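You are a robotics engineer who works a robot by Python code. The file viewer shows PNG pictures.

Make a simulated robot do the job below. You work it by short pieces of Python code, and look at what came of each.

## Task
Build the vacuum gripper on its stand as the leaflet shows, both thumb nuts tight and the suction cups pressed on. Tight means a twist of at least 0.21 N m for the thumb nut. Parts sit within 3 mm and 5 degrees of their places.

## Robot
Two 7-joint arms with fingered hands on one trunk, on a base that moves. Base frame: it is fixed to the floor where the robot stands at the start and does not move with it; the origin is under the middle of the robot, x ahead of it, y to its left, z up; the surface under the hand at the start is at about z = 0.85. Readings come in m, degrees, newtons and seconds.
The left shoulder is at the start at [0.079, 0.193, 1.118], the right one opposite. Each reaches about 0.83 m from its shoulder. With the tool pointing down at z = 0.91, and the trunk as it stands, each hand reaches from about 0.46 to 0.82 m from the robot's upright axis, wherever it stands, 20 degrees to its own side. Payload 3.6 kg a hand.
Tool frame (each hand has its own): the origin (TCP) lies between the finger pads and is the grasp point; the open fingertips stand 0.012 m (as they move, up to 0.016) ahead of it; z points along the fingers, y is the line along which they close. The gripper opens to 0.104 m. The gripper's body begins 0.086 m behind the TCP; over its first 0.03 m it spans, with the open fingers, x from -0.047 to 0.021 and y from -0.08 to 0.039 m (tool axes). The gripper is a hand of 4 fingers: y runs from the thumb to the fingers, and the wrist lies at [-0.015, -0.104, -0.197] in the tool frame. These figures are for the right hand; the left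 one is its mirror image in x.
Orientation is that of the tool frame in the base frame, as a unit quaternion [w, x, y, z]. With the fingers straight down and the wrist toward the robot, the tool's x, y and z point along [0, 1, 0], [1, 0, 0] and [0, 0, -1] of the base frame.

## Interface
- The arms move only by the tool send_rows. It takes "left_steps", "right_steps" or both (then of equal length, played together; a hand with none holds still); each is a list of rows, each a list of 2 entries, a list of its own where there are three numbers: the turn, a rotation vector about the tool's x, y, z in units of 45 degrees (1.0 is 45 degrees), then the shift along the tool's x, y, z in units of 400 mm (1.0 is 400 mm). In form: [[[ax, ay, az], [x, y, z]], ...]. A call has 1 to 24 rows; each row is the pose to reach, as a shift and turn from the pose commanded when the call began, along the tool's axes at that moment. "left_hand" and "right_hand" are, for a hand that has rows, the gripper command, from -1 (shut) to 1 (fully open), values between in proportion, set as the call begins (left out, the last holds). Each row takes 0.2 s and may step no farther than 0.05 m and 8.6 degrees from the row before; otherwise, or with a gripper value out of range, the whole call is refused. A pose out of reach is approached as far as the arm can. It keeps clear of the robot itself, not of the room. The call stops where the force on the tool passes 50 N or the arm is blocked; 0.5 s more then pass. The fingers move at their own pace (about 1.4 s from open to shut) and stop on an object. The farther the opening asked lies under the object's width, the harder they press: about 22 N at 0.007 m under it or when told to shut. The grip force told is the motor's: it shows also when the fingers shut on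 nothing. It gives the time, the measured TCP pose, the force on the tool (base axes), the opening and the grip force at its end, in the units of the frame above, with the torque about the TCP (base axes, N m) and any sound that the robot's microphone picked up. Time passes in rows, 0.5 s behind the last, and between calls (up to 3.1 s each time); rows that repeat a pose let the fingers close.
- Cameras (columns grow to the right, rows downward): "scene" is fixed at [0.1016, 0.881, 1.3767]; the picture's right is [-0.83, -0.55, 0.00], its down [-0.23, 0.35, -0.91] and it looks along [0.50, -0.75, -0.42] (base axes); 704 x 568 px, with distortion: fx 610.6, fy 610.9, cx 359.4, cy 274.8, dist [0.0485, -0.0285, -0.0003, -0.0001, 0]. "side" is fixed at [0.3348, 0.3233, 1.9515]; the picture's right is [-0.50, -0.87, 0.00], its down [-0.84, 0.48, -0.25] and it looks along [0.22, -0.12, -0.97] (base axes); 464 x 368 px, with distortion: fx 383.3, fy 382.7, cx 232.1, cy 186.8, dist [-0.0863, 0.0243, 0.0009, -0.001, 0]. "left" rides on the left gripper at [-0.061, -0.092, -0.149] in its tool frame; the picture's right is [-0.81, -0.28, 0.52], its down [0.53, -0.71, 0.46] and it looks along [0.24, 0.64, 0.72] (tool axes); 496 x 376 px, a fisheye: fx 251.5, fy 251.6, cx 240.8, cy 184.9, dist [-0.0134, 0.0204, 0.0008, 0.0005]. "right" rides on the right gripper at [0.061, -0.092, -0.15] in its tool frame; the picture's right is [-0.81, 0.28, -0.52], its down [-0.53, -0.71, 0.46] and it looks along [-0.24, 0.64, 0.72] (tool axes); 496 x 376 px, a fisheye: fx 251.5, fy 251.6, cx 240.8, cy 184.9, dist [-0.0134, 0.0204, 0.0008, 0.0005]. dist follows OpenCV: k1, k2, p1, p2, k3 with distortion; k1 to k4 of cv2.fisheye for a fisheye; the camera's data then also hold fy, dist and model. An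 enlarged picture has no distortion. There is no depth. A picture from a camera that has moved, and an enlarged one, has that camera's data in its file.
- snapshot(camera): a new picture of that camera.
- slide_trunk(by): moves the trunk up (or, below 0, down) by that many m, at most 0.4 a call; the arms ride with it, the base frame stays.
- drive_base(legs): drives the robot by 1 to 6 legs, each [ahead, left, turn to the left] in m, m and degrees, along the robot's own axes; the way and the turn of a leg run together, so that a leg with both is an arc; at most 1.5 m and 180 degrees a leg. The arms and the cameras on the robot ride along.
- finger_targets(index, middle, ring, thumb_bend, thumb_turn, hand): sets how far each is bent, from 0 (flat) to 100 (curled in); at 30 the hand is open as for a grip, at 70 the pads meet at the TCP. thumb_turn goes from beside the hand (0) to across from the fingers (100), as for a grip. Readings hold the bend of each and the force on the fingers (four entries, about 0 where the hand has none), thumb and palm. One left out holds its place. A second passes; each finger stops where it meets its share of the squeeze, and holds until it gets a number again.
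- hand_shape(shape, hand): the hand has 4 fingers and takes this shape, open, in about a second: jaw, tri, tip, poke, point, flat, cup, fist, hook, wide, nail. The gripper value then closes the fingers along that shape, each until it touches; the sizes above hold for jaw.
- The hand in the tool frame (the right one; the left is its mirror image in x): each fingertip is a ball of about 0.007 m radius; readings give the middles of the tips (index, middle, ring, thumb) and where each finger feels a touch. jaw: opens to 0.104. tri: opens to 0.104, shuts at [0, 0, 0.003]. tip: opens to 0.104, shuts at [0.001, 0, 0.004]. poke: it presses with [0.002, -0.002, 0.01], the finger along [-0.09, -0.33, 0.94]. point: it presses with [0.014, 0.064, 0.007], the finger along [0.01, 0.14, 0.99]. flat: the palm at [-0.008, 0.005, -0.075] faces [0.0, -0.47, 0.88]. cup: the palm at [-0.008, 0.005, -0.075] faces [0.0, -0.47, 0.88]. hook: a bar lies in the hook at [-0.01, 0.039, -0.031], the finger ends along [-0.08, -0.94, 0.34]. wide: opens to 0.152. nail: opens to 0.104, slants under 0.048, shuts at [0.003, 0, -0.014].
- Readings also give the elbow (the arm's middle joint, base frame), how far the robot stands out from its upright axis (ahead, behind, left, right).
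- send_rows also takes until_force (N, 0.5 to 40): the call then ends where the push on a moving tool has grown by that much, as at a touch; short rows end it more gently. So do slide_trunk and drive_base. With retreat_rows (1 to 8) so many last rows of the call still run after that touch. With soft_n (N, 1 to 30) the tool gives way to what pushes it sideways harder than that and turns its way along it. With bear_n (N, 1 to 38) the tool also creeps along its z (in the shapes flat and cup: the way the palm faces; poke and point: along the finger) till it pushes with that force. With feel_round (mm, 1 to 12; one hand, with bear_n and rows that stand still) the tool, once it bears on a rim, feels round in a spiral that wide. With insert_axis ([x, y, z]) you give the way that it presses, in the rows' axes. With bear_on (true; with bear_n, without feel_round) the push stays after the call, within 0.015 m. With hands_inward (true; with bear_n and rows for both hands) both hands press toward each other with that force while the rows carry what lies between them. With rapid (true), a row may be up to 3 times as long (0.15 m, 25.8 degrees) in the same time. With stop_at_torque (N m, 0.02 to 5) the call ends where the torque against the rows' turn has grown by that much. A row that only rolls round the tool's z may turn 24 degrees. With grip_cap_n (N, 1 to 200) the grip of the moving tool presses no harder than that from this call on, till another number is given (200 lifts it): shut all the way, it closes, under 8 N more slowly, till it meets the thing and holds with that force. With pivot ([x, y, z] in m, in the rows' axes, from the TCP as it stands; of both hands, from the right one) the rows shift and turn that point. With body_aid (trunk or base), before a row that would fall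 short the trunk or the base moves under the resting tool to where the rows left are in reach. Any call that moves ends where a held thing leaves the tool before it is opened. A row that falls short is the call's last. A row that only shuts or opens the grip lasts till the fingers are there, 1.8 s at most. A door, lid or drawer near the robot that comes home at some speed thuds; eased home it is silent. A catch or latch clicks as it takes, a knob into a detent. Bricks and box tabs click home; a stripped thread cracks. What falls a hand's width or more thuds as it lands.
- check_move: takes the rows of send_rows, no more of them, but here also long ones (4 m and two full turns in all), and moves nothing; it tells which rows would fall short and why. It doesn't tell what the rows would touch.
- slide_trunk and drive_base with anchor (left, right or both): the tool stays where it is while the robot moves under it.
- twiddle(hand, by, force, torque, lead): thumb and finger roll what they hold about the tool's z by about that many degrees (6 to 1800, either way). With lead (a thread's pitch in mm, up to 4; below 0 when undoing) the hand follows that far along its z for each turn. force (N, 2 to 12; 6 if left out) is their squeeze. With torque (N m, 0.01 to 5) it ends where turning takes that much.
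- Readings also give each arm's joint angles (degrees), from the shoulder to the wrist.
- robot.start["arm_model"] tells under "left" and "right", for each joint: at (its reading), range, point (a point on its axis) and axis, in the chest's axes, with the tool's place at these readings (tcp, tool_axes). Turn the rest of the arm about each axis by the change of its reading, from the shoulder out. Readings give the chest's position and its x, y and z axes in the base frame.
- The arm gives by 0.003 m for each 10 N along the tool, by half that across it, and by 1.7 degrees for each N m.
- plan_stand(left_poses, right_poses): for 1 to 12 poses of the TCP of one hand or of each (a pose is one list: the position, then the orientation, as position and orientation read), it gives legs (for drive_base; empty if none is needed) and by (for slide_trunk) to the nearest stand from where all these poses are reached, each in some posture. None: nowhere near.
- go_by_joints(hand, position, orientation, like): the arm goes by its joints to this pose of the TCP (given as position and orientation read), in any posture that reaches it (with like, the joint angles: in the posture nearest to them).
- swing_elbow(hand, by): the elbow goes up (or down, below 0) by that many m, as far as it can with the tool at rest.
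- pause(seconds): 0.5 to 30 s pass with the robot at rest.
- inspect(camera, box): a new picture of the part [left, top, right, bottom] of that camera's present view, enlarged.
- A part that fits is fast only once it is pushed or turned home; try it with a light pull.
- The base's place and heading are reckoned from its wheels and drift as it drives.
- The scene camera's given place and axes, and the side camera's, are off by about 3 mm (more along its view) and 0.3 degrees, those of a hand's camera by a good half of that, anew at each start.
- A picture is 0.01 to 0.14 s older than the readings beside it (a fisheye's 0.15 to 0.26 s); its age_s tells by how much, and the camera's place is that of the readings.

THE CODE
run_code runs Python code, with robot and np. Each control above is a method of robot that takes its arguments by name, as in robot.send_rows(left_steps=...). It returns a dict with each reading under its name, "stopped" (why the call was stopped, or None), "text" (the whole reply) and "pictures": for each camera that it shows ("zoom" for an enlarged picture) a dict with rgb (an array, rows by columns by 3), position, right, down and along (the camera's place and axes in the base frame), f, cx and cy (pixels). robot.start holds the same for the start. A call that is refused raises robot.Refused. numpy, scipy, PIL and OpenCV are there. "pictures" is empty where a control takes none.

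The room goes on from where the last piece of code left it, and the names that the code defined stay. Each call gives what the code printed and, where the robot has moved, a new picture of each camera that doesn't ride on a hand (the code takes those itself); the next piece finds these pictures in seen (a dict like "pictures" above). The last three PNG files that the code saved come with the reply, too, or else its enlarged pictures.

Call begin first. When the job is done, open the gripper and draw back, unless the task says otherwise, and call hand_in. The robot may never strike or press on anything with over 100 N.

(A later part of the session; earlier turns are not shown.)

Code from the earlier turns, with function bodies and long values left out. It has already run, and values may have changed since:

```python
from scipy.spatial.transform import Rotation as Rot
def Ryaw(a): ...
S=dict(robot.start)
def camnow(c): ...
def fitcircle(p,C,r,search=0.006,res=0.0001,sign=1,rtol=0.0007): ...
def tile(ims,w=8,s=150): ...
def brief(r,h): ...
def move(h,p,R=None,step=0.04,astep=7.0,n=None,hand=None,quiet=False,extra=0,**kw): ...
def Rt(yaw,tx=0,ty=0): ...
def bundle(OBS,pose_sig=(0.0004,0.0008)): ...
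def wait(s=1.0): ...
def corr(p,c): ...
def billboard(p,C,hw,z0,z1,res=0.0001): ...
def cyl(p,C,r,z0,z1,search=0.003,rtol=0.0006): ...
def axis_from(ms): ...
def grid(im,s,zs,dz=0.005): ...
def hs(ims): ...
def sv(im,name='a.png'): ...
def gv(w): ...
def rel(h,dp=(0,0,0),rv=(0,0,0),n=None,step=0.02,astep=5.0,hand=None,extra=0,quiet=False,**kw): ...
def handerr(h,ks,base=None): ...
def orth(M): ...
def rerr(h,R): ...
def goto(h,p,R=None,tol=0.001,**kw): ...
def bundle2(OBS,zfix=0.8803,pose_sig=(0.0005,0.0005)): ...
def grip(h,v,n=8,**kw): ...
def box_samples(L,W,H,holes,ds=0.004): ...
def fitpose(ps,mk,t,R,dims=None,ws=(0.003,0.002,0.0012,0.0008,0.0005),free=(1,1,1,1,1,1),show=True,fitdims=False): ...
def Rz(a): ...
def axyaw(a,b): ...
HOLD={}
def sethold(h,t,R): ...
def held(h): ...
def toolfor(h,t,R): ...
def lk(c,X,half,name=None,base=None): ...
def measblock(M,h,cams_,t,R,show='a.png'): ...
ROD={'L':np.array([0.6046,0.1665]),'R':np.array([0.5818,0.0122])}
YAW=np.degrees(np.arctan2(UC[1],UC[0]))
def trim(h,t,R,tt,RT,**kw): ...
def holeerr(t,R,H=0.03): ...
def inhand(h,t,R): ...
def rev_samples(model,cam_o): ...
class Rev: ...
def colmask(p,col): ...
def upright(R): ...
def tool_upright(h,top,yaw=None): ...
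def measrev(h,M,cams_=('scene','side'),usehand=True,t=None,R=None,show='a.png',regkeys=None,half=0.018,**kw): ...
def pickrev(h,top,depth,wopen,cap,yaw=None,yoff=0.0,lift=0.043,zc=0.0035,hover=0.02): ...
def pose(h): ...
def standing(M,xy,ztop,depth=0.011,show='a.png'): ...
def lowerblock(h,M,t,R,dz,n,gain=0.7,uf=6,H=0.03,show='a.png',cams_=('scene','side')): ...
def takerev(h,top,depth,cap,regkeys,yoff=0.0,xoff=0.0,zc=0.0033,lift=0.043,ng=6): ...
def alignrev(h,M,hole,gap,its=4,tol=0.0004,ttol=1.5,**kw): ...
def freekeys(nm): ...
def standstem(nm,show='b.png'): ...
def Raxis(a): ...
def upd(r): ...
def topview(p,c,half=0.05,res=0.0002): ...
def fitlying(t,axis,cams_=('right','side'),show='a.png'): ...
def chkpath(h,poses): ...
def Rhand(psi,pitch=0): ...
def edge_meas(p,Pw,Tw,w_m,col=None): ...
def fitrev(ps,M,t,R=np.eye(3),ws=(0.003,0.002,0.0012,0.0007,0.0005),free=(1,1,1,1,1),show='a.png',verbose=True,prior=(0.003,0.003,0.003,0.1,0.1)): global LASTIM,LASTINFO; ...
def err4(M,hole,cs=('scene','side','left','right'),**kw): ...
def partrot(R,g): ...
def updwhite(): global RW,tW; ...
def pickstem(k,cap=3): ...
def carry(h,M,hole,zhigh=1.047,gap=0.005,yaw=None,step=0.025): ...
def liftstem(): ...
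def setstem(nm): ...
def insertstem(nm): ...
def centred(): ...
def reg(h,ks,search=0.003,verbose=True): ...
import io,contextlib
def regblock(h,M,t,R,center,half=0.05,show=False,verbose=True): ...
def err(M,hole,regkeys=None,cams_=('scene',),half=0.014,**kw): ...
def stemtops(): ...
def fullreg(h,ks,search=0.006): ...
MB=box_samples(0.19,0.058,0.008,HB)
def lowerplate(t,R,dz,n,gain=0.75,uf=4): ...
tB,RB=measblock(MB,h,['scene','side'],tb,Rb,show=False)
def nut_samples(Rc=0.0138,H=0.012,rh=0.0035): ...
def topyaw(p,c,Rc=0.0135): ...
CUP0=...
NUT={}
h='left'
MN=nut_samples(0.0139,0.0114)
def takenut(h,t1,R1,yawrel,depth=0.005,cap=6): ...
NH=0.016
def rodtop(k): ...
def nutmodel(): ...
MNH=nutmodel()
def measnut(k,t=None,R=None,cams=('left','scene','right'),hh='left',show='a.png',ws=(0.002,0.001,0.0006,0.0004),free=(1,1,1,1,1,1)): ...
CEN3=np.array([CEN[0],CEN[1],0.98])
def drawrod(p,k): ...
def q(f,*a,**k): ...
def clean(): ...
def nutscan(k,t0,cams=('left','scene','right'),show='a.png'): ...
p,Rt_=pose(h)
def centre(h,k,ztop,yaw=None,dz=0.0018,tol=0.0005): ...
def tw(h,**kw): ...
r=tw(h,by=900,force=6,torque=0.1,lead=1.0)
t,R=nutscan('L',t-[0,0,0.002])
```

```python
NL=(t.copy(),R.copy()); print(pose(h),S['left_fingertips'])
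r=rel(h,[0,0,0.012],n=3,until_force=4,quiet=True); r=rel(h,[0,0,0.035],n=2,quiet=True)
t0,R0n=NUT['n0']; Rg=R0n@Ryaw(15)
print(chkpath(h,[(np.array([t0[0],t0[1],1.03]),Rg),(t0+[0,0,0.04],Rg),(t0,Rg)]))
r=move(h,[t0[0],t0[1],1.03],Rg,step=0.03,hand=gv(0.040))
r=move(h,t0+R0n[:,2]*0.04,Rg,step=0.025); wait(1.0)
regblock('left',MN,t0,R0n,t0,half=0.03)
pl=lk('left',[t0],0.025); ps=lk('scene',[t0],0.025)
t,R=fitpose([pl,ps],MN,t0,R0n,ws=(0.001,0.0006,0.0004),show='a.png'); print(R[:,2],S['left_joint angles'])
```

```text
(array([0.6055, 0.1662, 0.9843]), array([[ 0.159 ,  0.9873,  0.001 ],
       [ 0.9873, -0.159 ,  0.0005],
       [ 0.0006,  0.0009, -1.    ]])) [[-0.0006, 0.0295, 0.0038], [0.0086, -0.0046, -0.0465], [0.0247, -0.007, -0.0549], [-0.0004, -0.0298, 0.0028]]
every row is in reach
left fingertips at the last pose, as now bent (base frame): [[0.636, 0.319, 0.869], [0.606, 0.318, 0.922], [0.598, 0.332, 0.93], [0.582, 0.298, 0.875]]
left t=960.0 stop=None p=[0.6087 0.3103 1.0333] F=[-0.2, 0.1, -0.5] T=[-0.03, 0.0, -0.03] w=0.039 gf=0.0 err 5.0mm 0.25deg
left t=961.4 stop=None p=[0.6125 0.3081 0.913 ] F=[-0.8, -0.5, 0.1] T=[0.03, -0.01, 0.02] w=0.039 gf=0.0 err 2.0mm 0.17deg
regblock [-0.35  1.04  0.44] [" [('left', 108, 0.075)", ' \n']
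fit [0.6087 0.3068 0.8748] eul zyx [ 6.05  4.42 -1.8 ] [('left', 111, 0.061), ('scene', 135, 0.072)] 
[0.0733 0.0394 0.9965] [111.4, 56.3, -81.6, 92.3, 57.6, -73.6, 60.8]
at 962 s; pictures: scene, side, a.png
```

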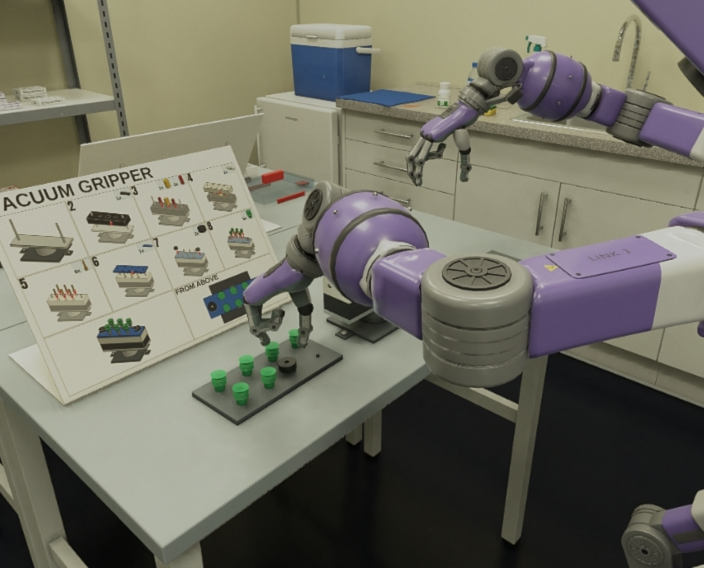

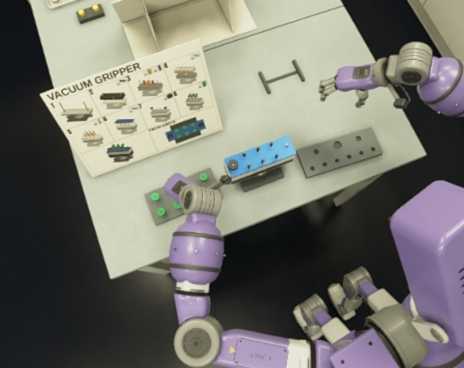

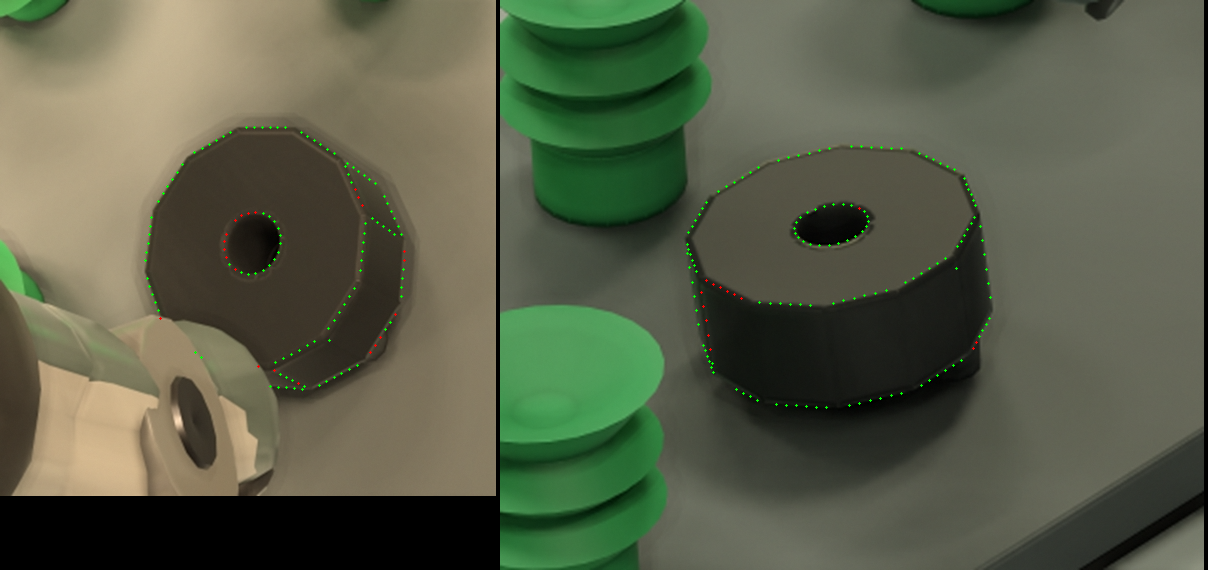

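```python
ok=takenut(h,t0,R0n,15); print(ok)
ps=lk('scene',[t0],0.045); sv(ps['rgb'],'c.png')
if ok:
    grip(h,-1,n=7,grip_cap_n=6); print(S['left_fingertips'],S.get('left_touch'))
    r=rel(h,R0n[:,2]*0.012,n=6,until_force=5)
    if not r['stopped']:
        rel(h,[0,0,0.04],n=4); wait(1.0)
        reg('left',['c3','c2','c1']); t,R=held(h)
        pl=lk('left',[t],0.025); ps=lk('scene',[t],0.025)
        t,R=fitpose([pl,ps],MNH,t,R,ws=(0.002,0.001,0.0006,0.0004),show='a.png')
        sethold(h,t,R); print(HOLD[h][0],HOLD[h][1][:,2],R[:,2],S.get('left_touch'))
```

```text
regblock [-2.38 -1.26  1.7 ] [" [('left', 103, 0.117)", ' \n']
pre [  0.09   2.06 -21.26] [-0.07  0.14  0.31]
left t=966.4 stop=stopped in row 5 (left hand): the force on the tool changed by as much as was asked; the commanded pose now lies on the row's line, as far along as the tool got p=[0.6128 0.3084 0.8729] F=[-0.7, 0.1, 0.1] T=[0.02, -0.01, 0.01] w=0.0389 gf=0.1
False
at 966 s; pictures: scene, side, c.png
```

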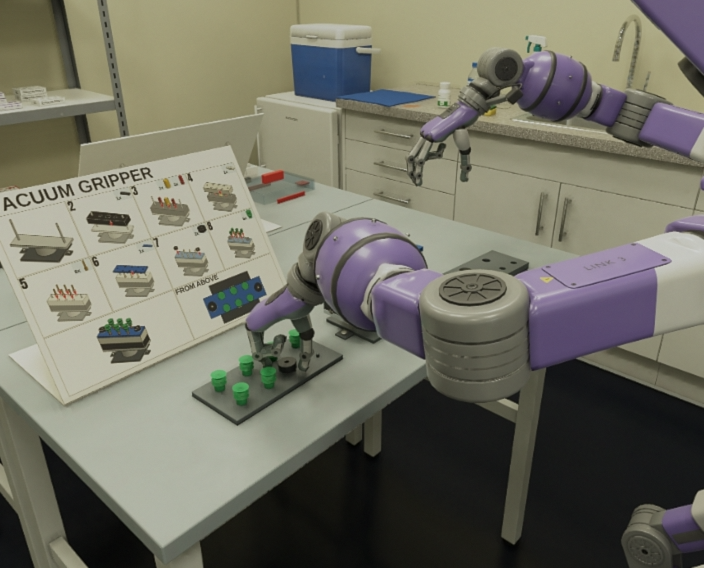

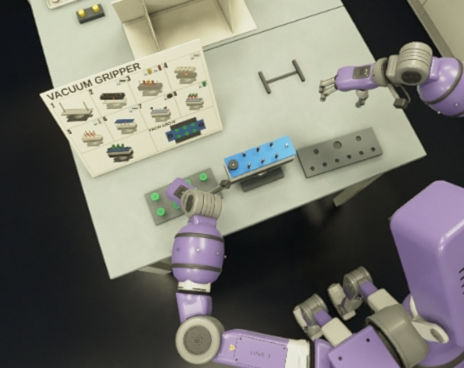

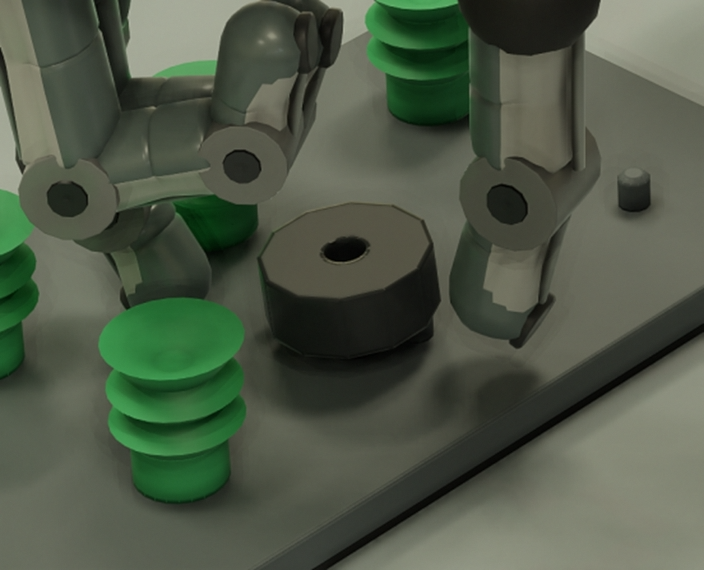

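```python
print(S['left_finger forces'],S.get('left_touch'),S['left_fingertips'])
wait(0.8); print(S['left_mean force'],S['left_finger forces'],S.get('left_touch'))
regblock(h,MN,t0,R0n,t0,half=0.03,show='b.png'); p,Rc=pose(h); print(p,Rc.T@(t0-p)*1000)
ps=lk('scene',[t0],0.025); t,R=fitpose([ps],MN,t0,R0n,ws=(0.001,0.0006,0.0004),show=False)
ps=lk('scene',[CUP0['c1'],CUP0['c2'],CUP0['c5'],CUP0['c3']],0.03)
for k in CUP0:
    o=fitcircle(lk('scene',[CUP0[k]],0.02),np.array(CUP0[k]),0.011,search=0.003,sign=0); print(k,None if o is None else (np.round((o['X']-CUP0[k])*1000,2),round(o['q'],2)))
pl=lk('left',[t0+[0.02,0.005,0.01]],0.06); pf=camnow('left')
sv(hs([ps['rgb'],pl['rgb'],pf['rgb']]),'a.png')
```

```text
[0.3, 0.1, 0.1, 0.0, 0.0, 0.0] [[-0.0024, 0.0298, 0.0128], None, None, None] [[-0.0004, 0.0272, 0.0035], [0.0086, -0.0046, -0.0465], [0.0247, -0.007, -0.0549], [-0.0005, -0.0282, 0.0032]]
[-0.09, 0.06, 0.57] [0.1, 0.0, 0.1, 0.1, 0.1, 0.0] None
regblock [-0.77  0.43 -0.87] [" [('left', 112, 0.152)", ' \n']
[0.6104 0.3092 0.8727] [-1.5885 -2.547  -1.7558]
fit [0.6108 0.3043 0.8726] eul zyx [ 7.45  3.74 -1.54] [('scene', 135, 0.043)] 
c0 (array([ 0.02, -0.04,  0.  ]), 0.99)
c1 (array([ 0.03, -0.03,  0.  ]), 0.84)
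c2 (array([-1.56, -2.62,  0.  ]), 0.3)
c3 (array([0.04, 0.  , 0.  ]), 0.57)
c4 (array([ 0.04, -0.03,  0.  ]), 1.0)
c5 (array([ 0.05, -0.02,  0.  ]), 1.0)
at 967 s; pictures: scene, side, b.png, a.png
```

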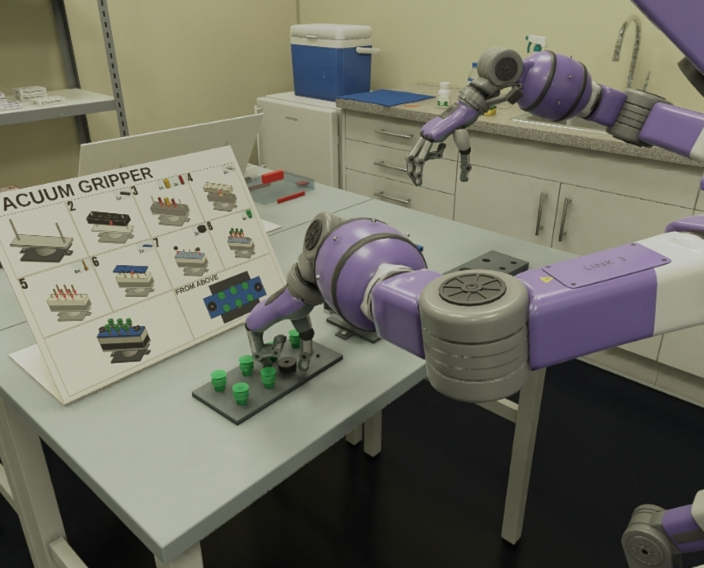

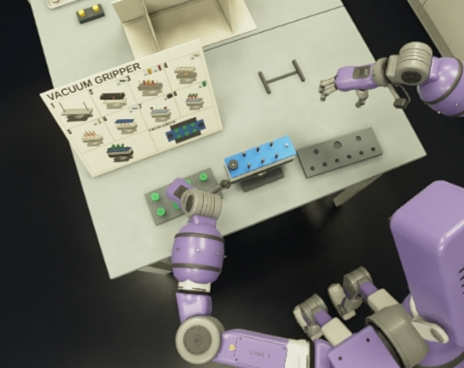

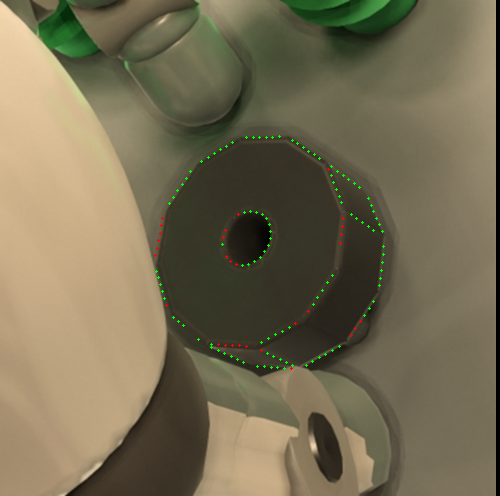

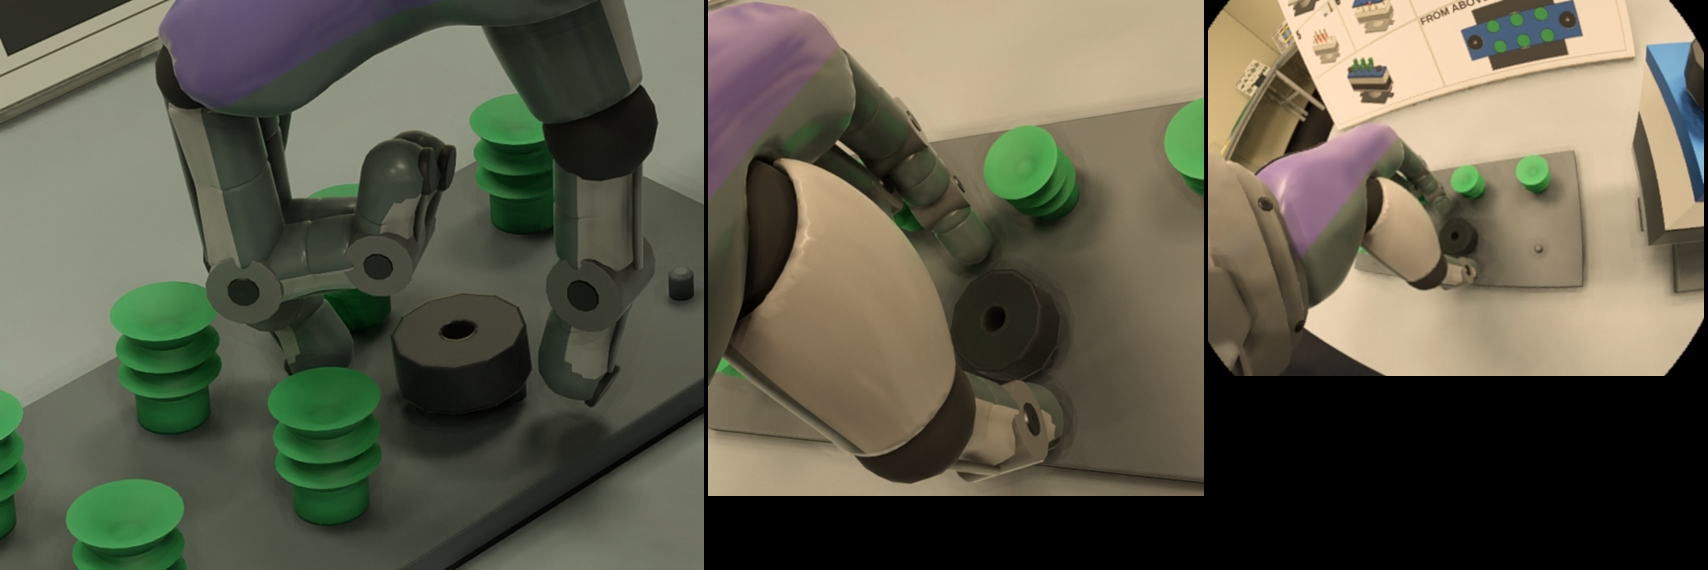

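```python
Rg=R0n@Ryaw(15); g=t0+R0n@[0,0,-0.001]+Rg@[0.0,0.0004,0]
for i in range(3):
    d=g-pose(h)[0]; print('  grasp err',np.round(-d*1000,2),rerr(h,Rg))
    if (np.hypot(*d[:2])<0.0006 and abs(d[2])<0.0008): break
    rel(h,d*0.8,n=2,quiet=True); wait(0.8); q(regblock,h,MN,t0,R0n,t0,half=0.03)
sethold(h,t0,R0n); print(HOLD[h][0])
grip(h,-1,n=7,grip_cap_n=6); print(S['left_fingertips'],S.get('left_touch'))
r=rel(h,R0n[:,2]*0.012,n=6,until_force=5)
if not r['stopped']:
    rel(h,[0,0,0.04],n=4); wait(1.0)
    reg('left',['c3','c2','c1']); t,R=held(h)
    pl=lk('left',[t],0.025); ps=lk('scene',[t],0.025)
    t,R=fitpose([pl,ps],MNH,t,R,ws=(0.002,0.001,0.0006,0.0004),show='a.png')
    sethold(h,t,R); print(HOLD[h][0],HOLD[h][1][:,2],R[:,2],S.get('left_touch'))
```

```text
grasp err [ 1.35  2.23 -0.96] [-0.1   0.19  0.27]
    regblock [-0.01 -0.68 -0.89] [" [('left', 109, 0.134)", ' \n']
  grasp err [0.51 0.16 0.14] [-0.11  0.24  0.38]
[ 0.     -0.0009 -0.0008]
left t=970.9 stop=None p=[0.6105 0.3065 0.8735] F=[0.5, 0.8, 0.2] T=[-0.01, 0.0, 0.01] w=0.0221 gf=3.2 ff [3.5, 0.0, 0.1, 0.0, 3.5, 0.0]
[[0.0001, 0.0176, 0.0038], [0.008, -0.0037, -0.0536], [0.0248, -0.007, -0.0616], [-0.0001, -0.0206, 0.0028]] [[-0.0008, 0.0124, 0.0043], None, None, [-0.0002, -0.0151, 0.0033]]
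left t=972.6 stop=None p=[0.6098 0.3085 0.8841] F=[0.0, -0.8, 0.0] T=[0.02, -0.03, -0.03] w=0.0221 gf=3.3
left t=973.8 stop=None p=[0.6093 0.3066 0.9235] F=[-0.1, -0.4, -0.1] T=[0.0, -0.01, -0.02] w=0.0221 gf=2.8
reg left [-1.45  0.39 -0.55] 2 res [0.05, 0.1]
fit [0.6093 0.307  0.9264] eul zyx [ 4.49  4.19 -1.78] [('left', 103, 0.085), ('scene', 150, 0.071)] 
[-0.0006 -0.0008 -0.0022] [-0.0051 -0.0083 -1.    ] [0.0704 0.0367 0.9968] [[-0.001, 0.0132, 0.0045], None, None, [-0.0004, -0.0147, 0.0033]]
at 975 s; pictures: scene, side, a.png
```

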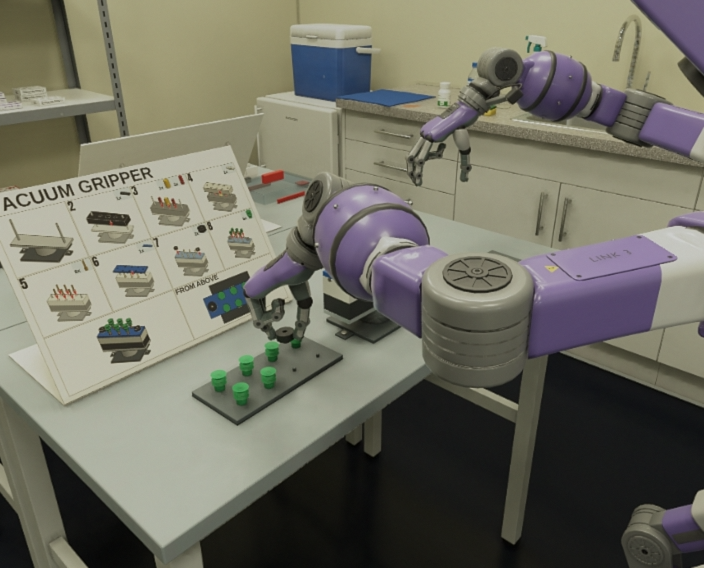

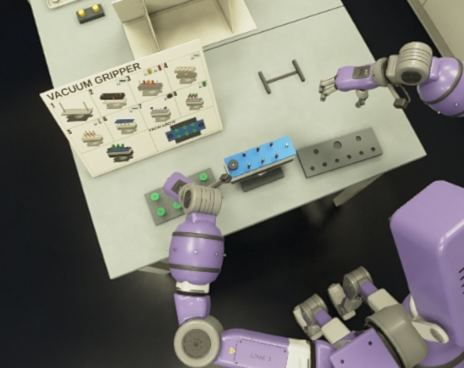

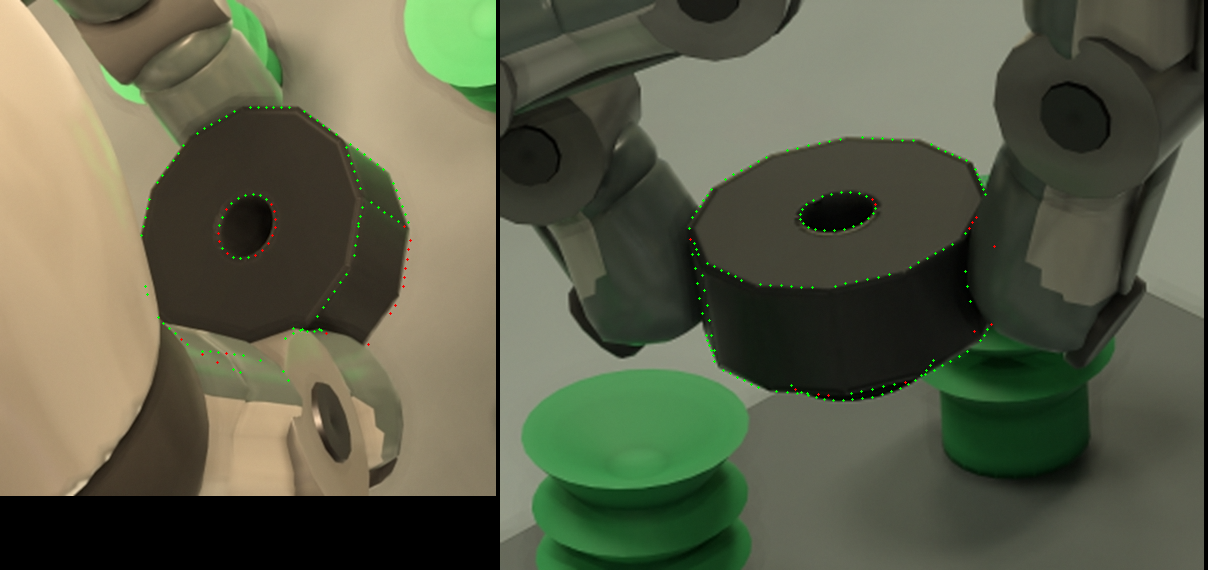

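```python
YR=-20.0
r=rel(h,[0,0,1.04-pose(h)[0][2]],step=0.025,quiet=True)
pt,Rt_=tool_upright(h,rodtop('R')+[0,0,NH+0.006],YR); print(pt,Rt_[:,2])
print(chkpath(h,[(np.array([pt[0],pt[1],1.04]),Rt_),(pt-[0,0,0.02],Rt_)]))
r=move(h,[pt[0],pt[1],1.04],Rt_,step=0.025); wait(0.5)
r=move(h,pt,Rt_,step=0.012,until_force=4); wait(1.0)
t,R=held(h)
pl=lk('left',[t-[0,0,0.015]],0.045); ps=lk('scene',[t-[0,0,0.015]],0.05); pr=lk('right',[t-[0,0,0.005]],0.06)
sv(hs([pl['rgb'],ps['rgb'],pr['rgb']]),'a.png'); print(S['left_joint angles'],S.get('left_touch'))
```

```text
[0.5827 0.0125 0.9998] [-0.0096 -0.0019 -1.    ]
every row is in reach
left fingertips at the last pose, as now bent (base frame): [[0.599, 0.007, 0.975], [0.582, 0.022, 1.032], [0.586, 0.039, 1.04], [0.562, 0.02, 0.977]]
left t=979.1 stop=None p=[0.5821 0.0131 1.0391] F=[0.2, -0.9, -0.9] T=[0.02, 0.01, -0.01] w=0.0224 gf=3.0 err 1.3mm 0.31deg
left t=981.6 stop=None p=[0.5833 0.0127 0.9994] F=[0.6, -0.4, 0.1] T=[-0.01, 0.04, -0.01] w=0.0224 gf=3.0 err 0.6mm 0.25deg
[117.8, 28.2, -76.9, 97.6, 62.4, -77.9, 49.5] [[-0.0012, 0.0131, 0.0034], None, None, [0.0005, -0.0148, 0.003]]
at 983 s; pictures: scene, side, a.png
```

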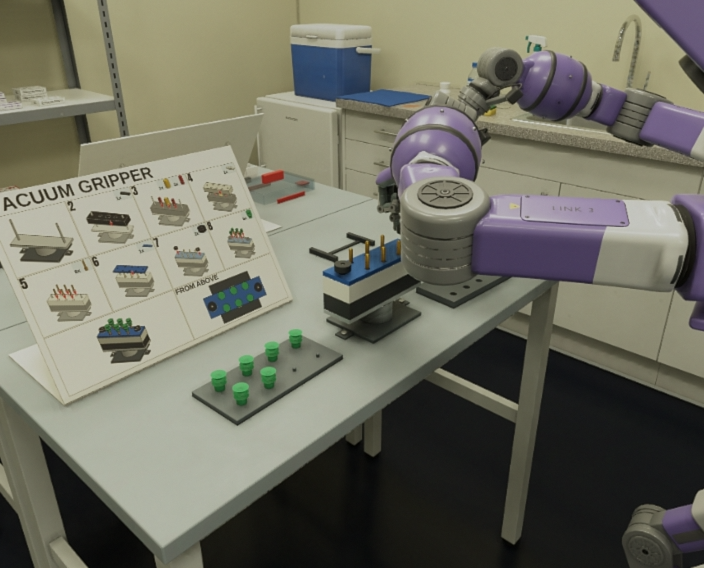

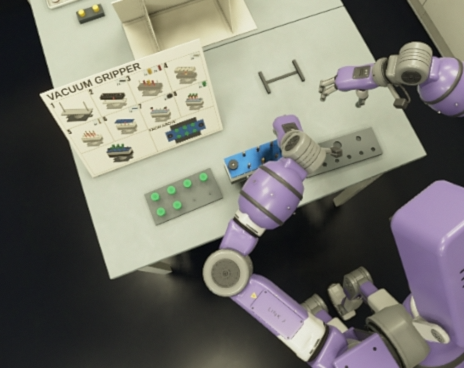

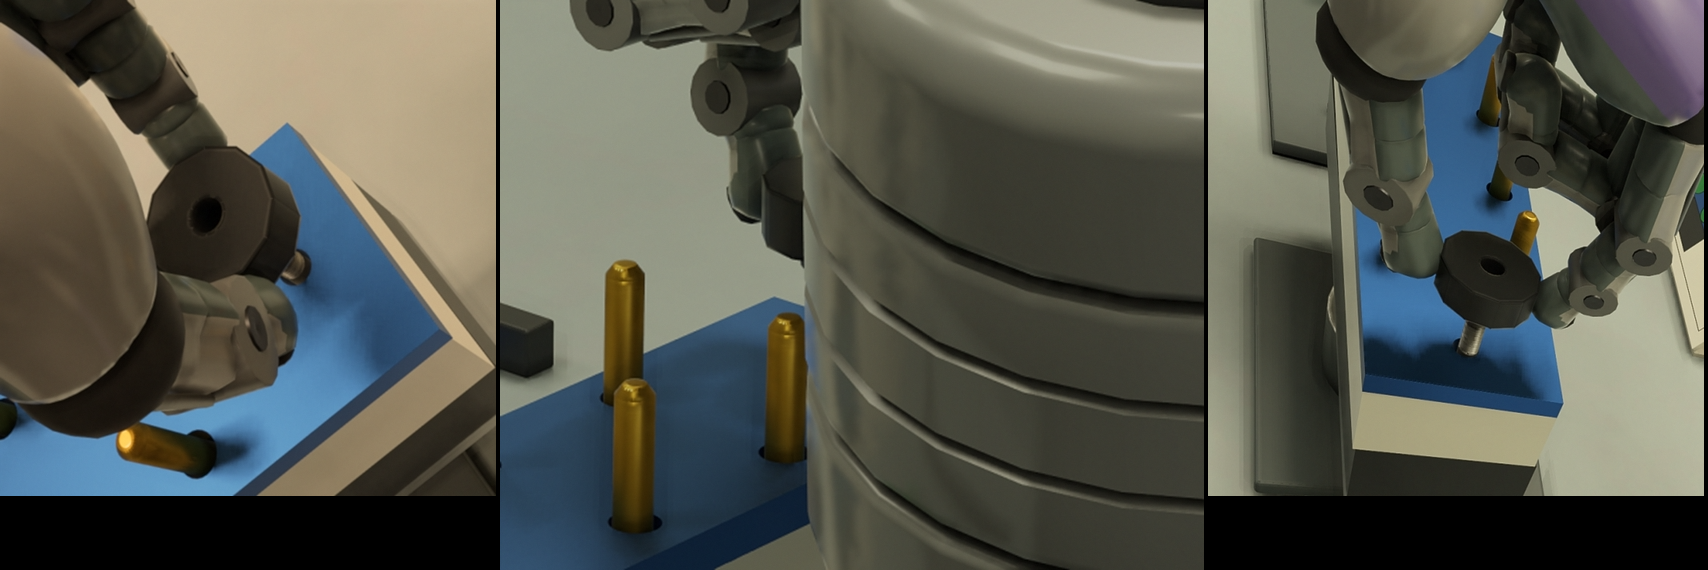

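```python
LR=('left','right')
t,R=measnut('R',cams=LR); sethold(h,t,R); print(HOLD[h][0],HOLD[h][1][:,2])
pr=lk('right',[rodtop('R')],0.015); pl=lk('left',[rodtop('R')-[0,0,0.005]],0.015); sv(hs([drawrod(pl,'R'),drawrod(pr,'R')]),'c.png')
```

```text
regblock [0.56 0.12 0.34] [" [('left', 158, 0.119)", ' \n']
regblock [ 1.12 -0.63 -0.33] [" [('right', 151, 0.127)", ' \n']
fit [0.582  0.0129 1.0017] eul zyx [-37.31  -0.63  -2.31] [('left', 127, 0.135), ('right', 136, 0.101)] 
bottom rel rod top mm [-0.02  0.05  5.73] tilt [0.9  2.22] yaw -37.3
[-0.0003 -0.0001 -0.002 ] [ 0.0357 -0.0098 -0.9993]
at 983 s; pictures: b.png, a.png, c.png
```

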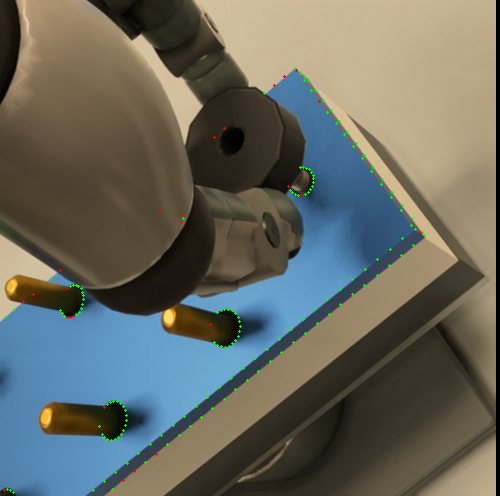

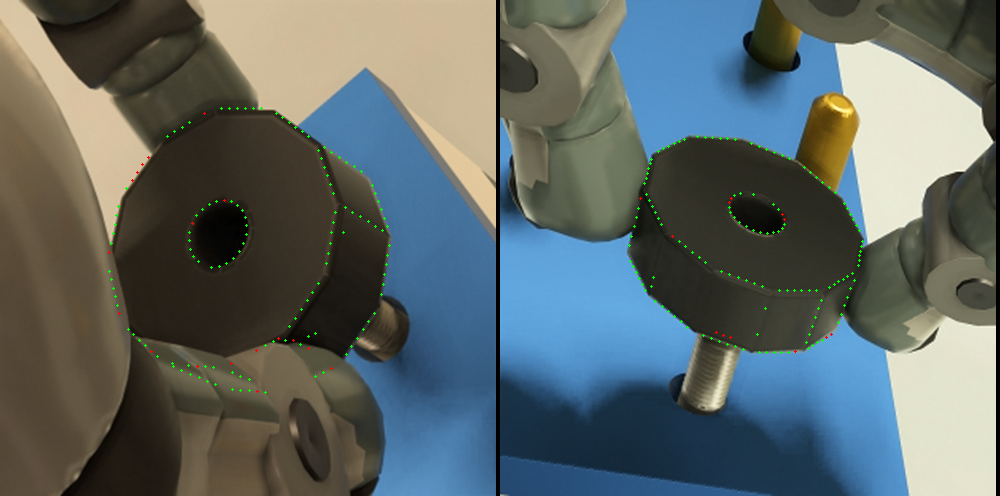

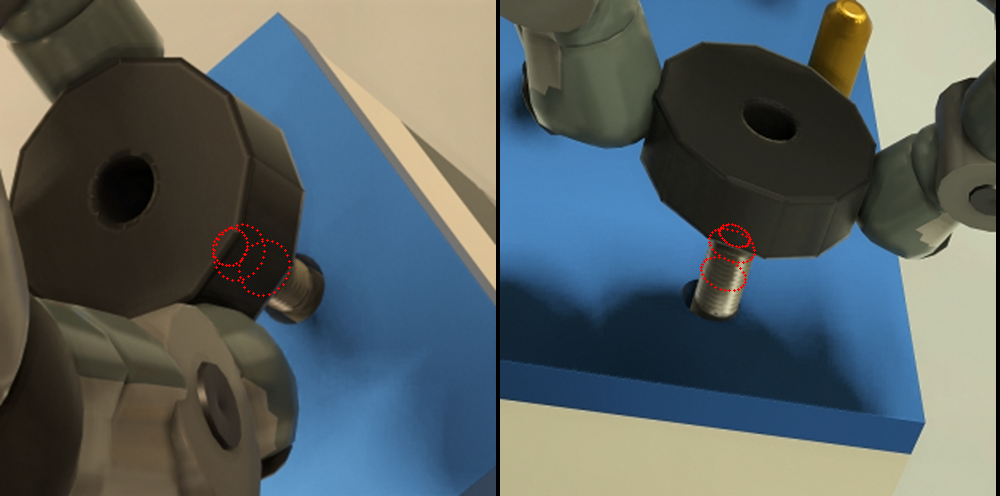

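```python
Ru=upright(R); 
trim(h,t,R,rodtop('R')+[0,0,NH+0.002],Ru,n=4,until_force=3); wait(0.8)
for i in range(4):
    t,R=q(measnut,'R',cams=LR,show=False); sethold(h,t,R); e=t-R[:,2]*NH-rodtop('R')
    if np.hypot(*e[:2])<0.0006 or i==3: break
    rel(h,[-e[0]*0.75,-e[1]*0.75,-(e[2]-0.001)*0.5],n=1,quiet=True); wait(0.8)
if np.hypot(*e[:2])<0.0009:
    r=rel(h,[0,0,-e[2]-0.006],n=10,until_force=2.0); wait(0.8); print(S['left_mean force'])
    t,R=q(measnut,'R',cams=LR); sethold(h,t,R)
clean()
```

```text
left t=983.9 stop=None p=[0.5822 0.0132 0.9966] F=[0.7, -0.9, -0.3] T=[0.03, -0.01, -0.02] w=0.0237 gf=3.4
    bottom rel rod top mm [-0.24  0.64  2.78] tilt [-0.11 -3.9 ] yaw 1.6
    bottom rel rod top mm [0.57 0.69 1.21] tilt [-2.34 -4.81] yaw 0.2
    bottom rel rod top mm [0.63 0.63 1.39] tilt [-2.78 -4.24] yaw -0.2
    bottom rel rod top mm [-0.23 -0.18  0.45] tilt [-2.61 -4.71] yaw 0.5
left t=990.7 stop=None p=[0.5811 0.0114 0.9884] F=[0.2, 1.1, -0.4] T=[-0.01, 0.0, -0.01] w=0.0228 gf=3.0
[-0.06, 0.66, 0.12]
    bottom rel rod top mm [-0.29 -0.17 -5.35] tilt [ 0.43 -5.21] yaw -0.4
at 991 s; pictures: scene, side, a.png
```

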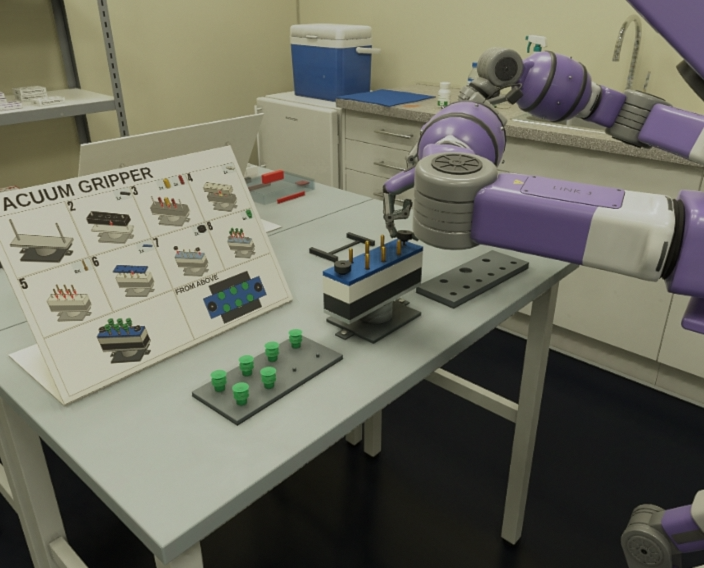

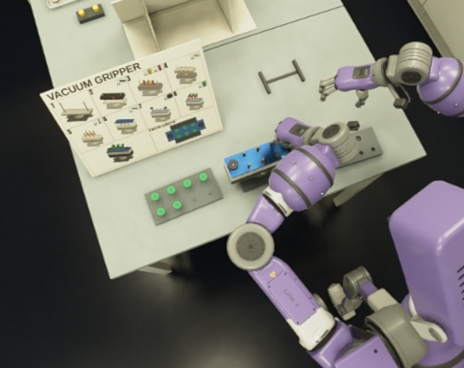

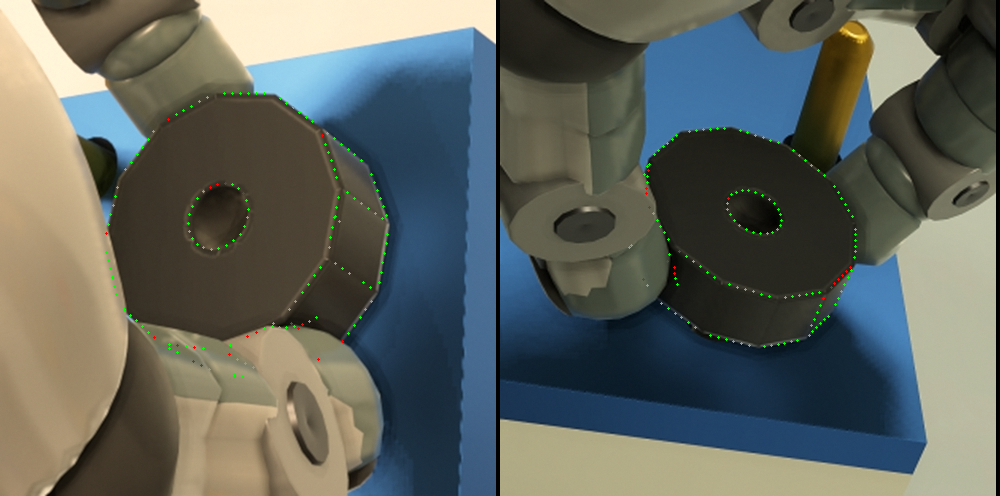

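```python
p,Rc=pose(h); print(p,Rc[:,2],np.degrees(np.arctan2(Rc[1,1],Rc[0,1])),HOLD[h][0],HOLD[h][1][:,2],S['left_joint angles'],S.get('left_touch'),S['left_finger forces'])
pr=lk('right',[t+[0,0.01,0.01]],0.06); ps=lk('scene',[t],0.05)
t2,R2=fitpose([lk('left',[t],0.025),lk('right',[t],0.025),lk('scene',[t],0.025)],MNH,t,R,ws=(0.001,0.0006,0.0004),show='b.png'); print(np.degrees(R2[:2,2]))
sv(hs([pr['rgb'],ps['rgb']]),'a.png')
```

```text
[0.5815 0.0114 0.9887] [ 0.0008  0.0799 -0.9968] 17.083019371913437 [-0.0007 -0.0001 -0.0019] [-0.013   0.0046 -0.9999] [122.4, 16.1, -84.0, 92.8, 53.5, -101.1, 86.6] [[-0.0022, 0.0129, 0.0037], None, None, [-0.0001, -0.0157, 0.0036]] [3.6, 0.0, 0.1, 0.0, 3.6, 0.1]
fit [0.5817 0.0107 0.9903] eul zyx [0.57 1.25 5.76] [('left', 128, 0.076), ('right', 122, 0.104), ('scene', 132, 0.084)] 
[ 1.2985 -5.7341]
at 991 s; pictures: b.png, a.png
```

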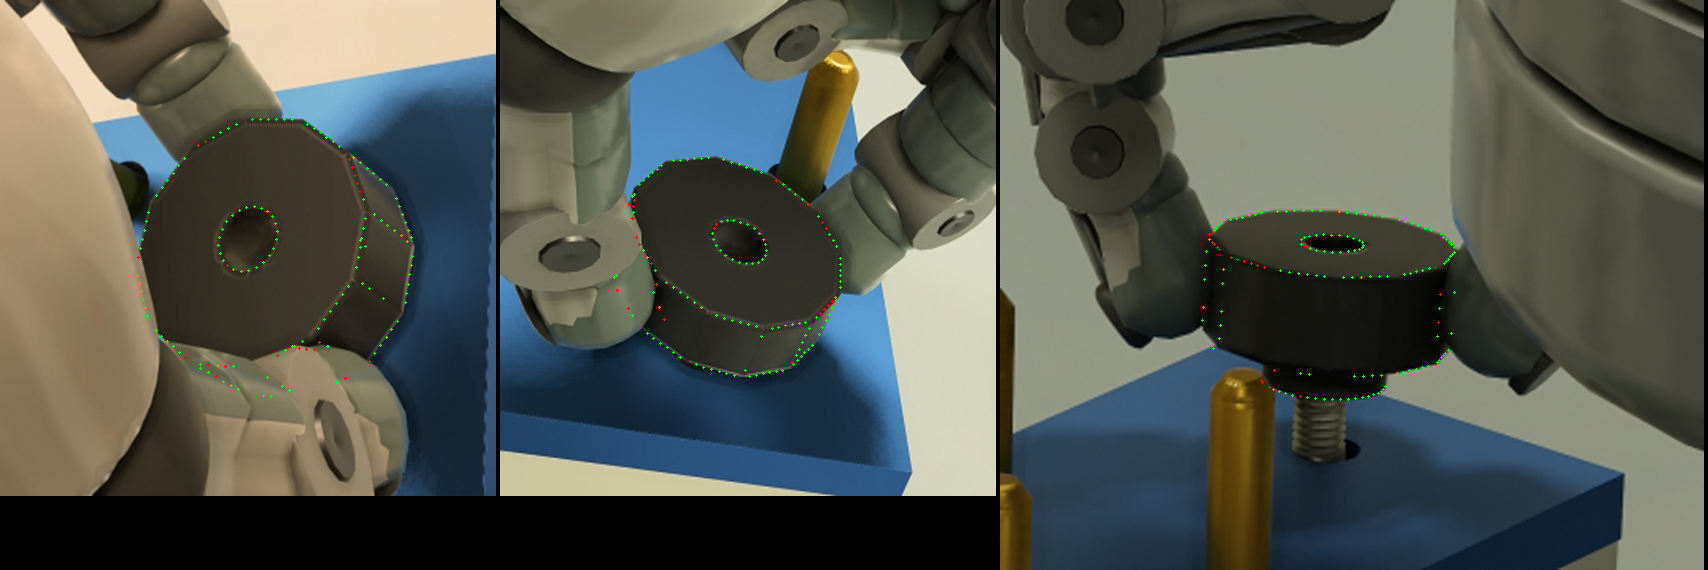

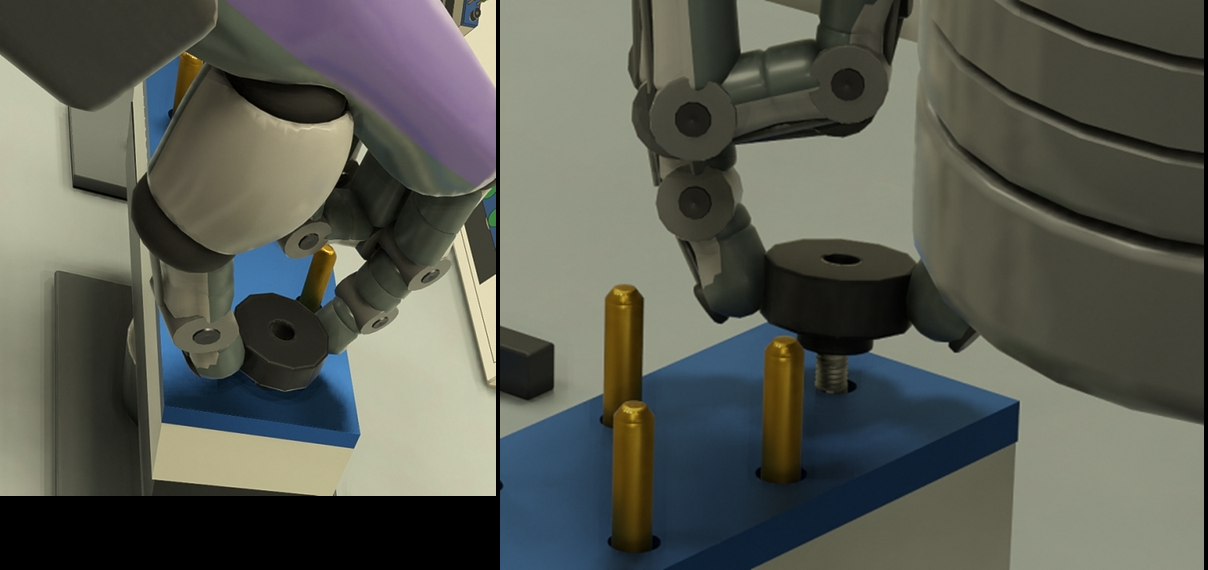

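```python
Rtg=Ryaw(-15); p,Rc=pose(h); dR=Rtg@Rc.T; b=t-R[:,2]*NH
pn=np.array([ROD['R'][0],ROD['R'][1],b[2]])+dR@(p-b)
r=rel(h,pn-p,Rot.from_matrix(dR).as_rotvec(degrees=True),n=16,until_force=4); wait(0.8); print(S['left_mean force'])
t,R=q(measnut,'R',cams=LR); sethold(h,t,R); clean(); p,Rc=pose(h); print(Rc[:,2],np.degrees(np.arctan2(Rc[1,1],Rc[0,1])),HOLD[h][0])
```

```text
left t=995.1 stop=None p=[0.5829 0.0126 0.9884] F=[0.6, 0.2, -0.3] T=[0.03, 0.03, 0.0] w=0.0231 gf=3.3
[0.01, -0.21, -0.16]
    bottom rel rod top mm [ 0.69 -0.41 -5.2 ] tilt [-0.55  1.12] yaw -33.5
[-0.001 -0.005 -1.   ] -14.879815326277148 [-0.0005  0.0001 -0.002 ]
at 996 s; pictures: scene, side, a.png
```

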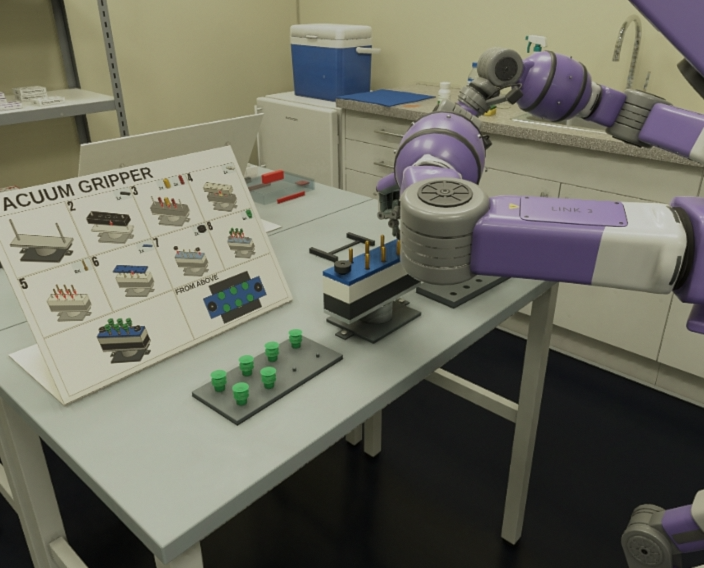

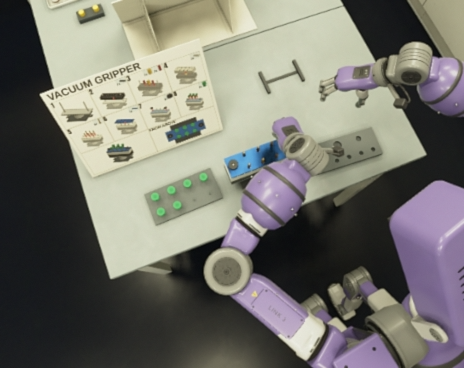

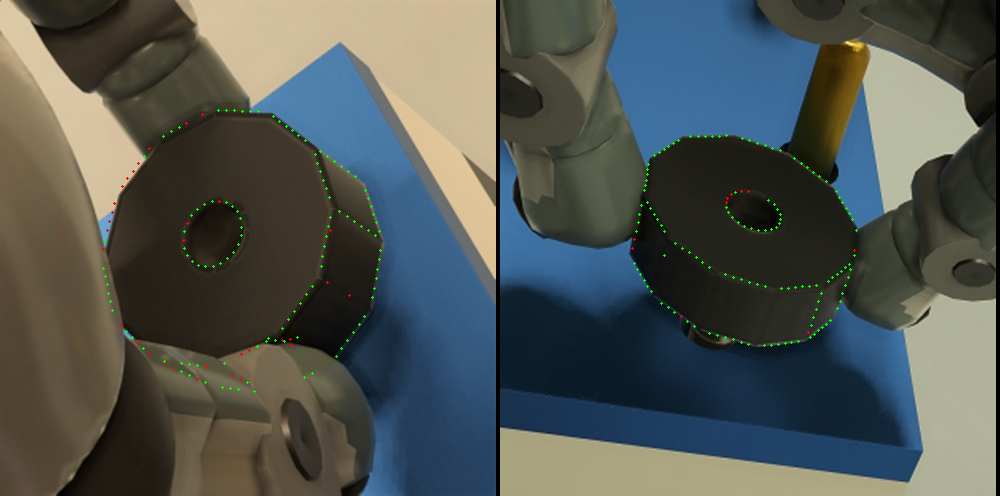

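```python
r=rel(h,[-0.0004,0.0002,-0.007],n=12,until_force=2.0); wait(0.8); print(S['left_mean force'])
t,R=q(measnut,'R',cams=LR,show=False); sethold(h,t,R); clean()
if -0.0112<t[2]-NH-0.98<-0.0088:
    r=tw(h,by=360,force=6,torque=0.1,lead=1.0); wait(0.8)
    t,R=nutscan('R',np.array([ROD['R'][0],ROD['R'][1],t[2]-0.001]),cams=LR); p,Rt_=pose(h); print('nut in tool',np.round(Rt_.T@(t-p)*1000,2),Rt_[:,2])
```

```text
left t=997.8 stop=stopped in row 7 (left hand): the force on the tool changed by as much as was asked; the commanded pose now lies on the row's line, as far along as the tool got p=[0.5815 0.012  0.9852] F=[0.9, -0.1, -0.2] T=[0.02, -0.02, 0.0] w=0.0226 gf=2.8
[0.21, 0.06, -0.19]
    bottom rel rod top mm [ 0.13 -0.16 -9.5 ] tilt [-0.25  1.34] yaw -34.0
t=1021.1 stop=None p=[0.5821 0.0129 0.984 ] F=[-0.4, 0.3, -0.2] T=[0.0, 0.01, 0.04] w=0.0311 gf=0.0
[] ['fingers rolled: 359.0', 'strokes: 11']
    fit [0.5817 0.0125 0.9852] eul zyx [ 6.02 -0.7  -2.11] [('left', 118, 0.118), ('right', 141, 0.087)]
bottom rel rod top mm [  0.12  -0.3  -10.83] gap to plate 2.73 tilt [-0.91  2.02] yaw 6.0
nut in tool [-0.72 -0.67 -1.19] [-0.0002 -0.0046 -1.    ]
at 1022 s; pictures: scene, side, a.png
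```

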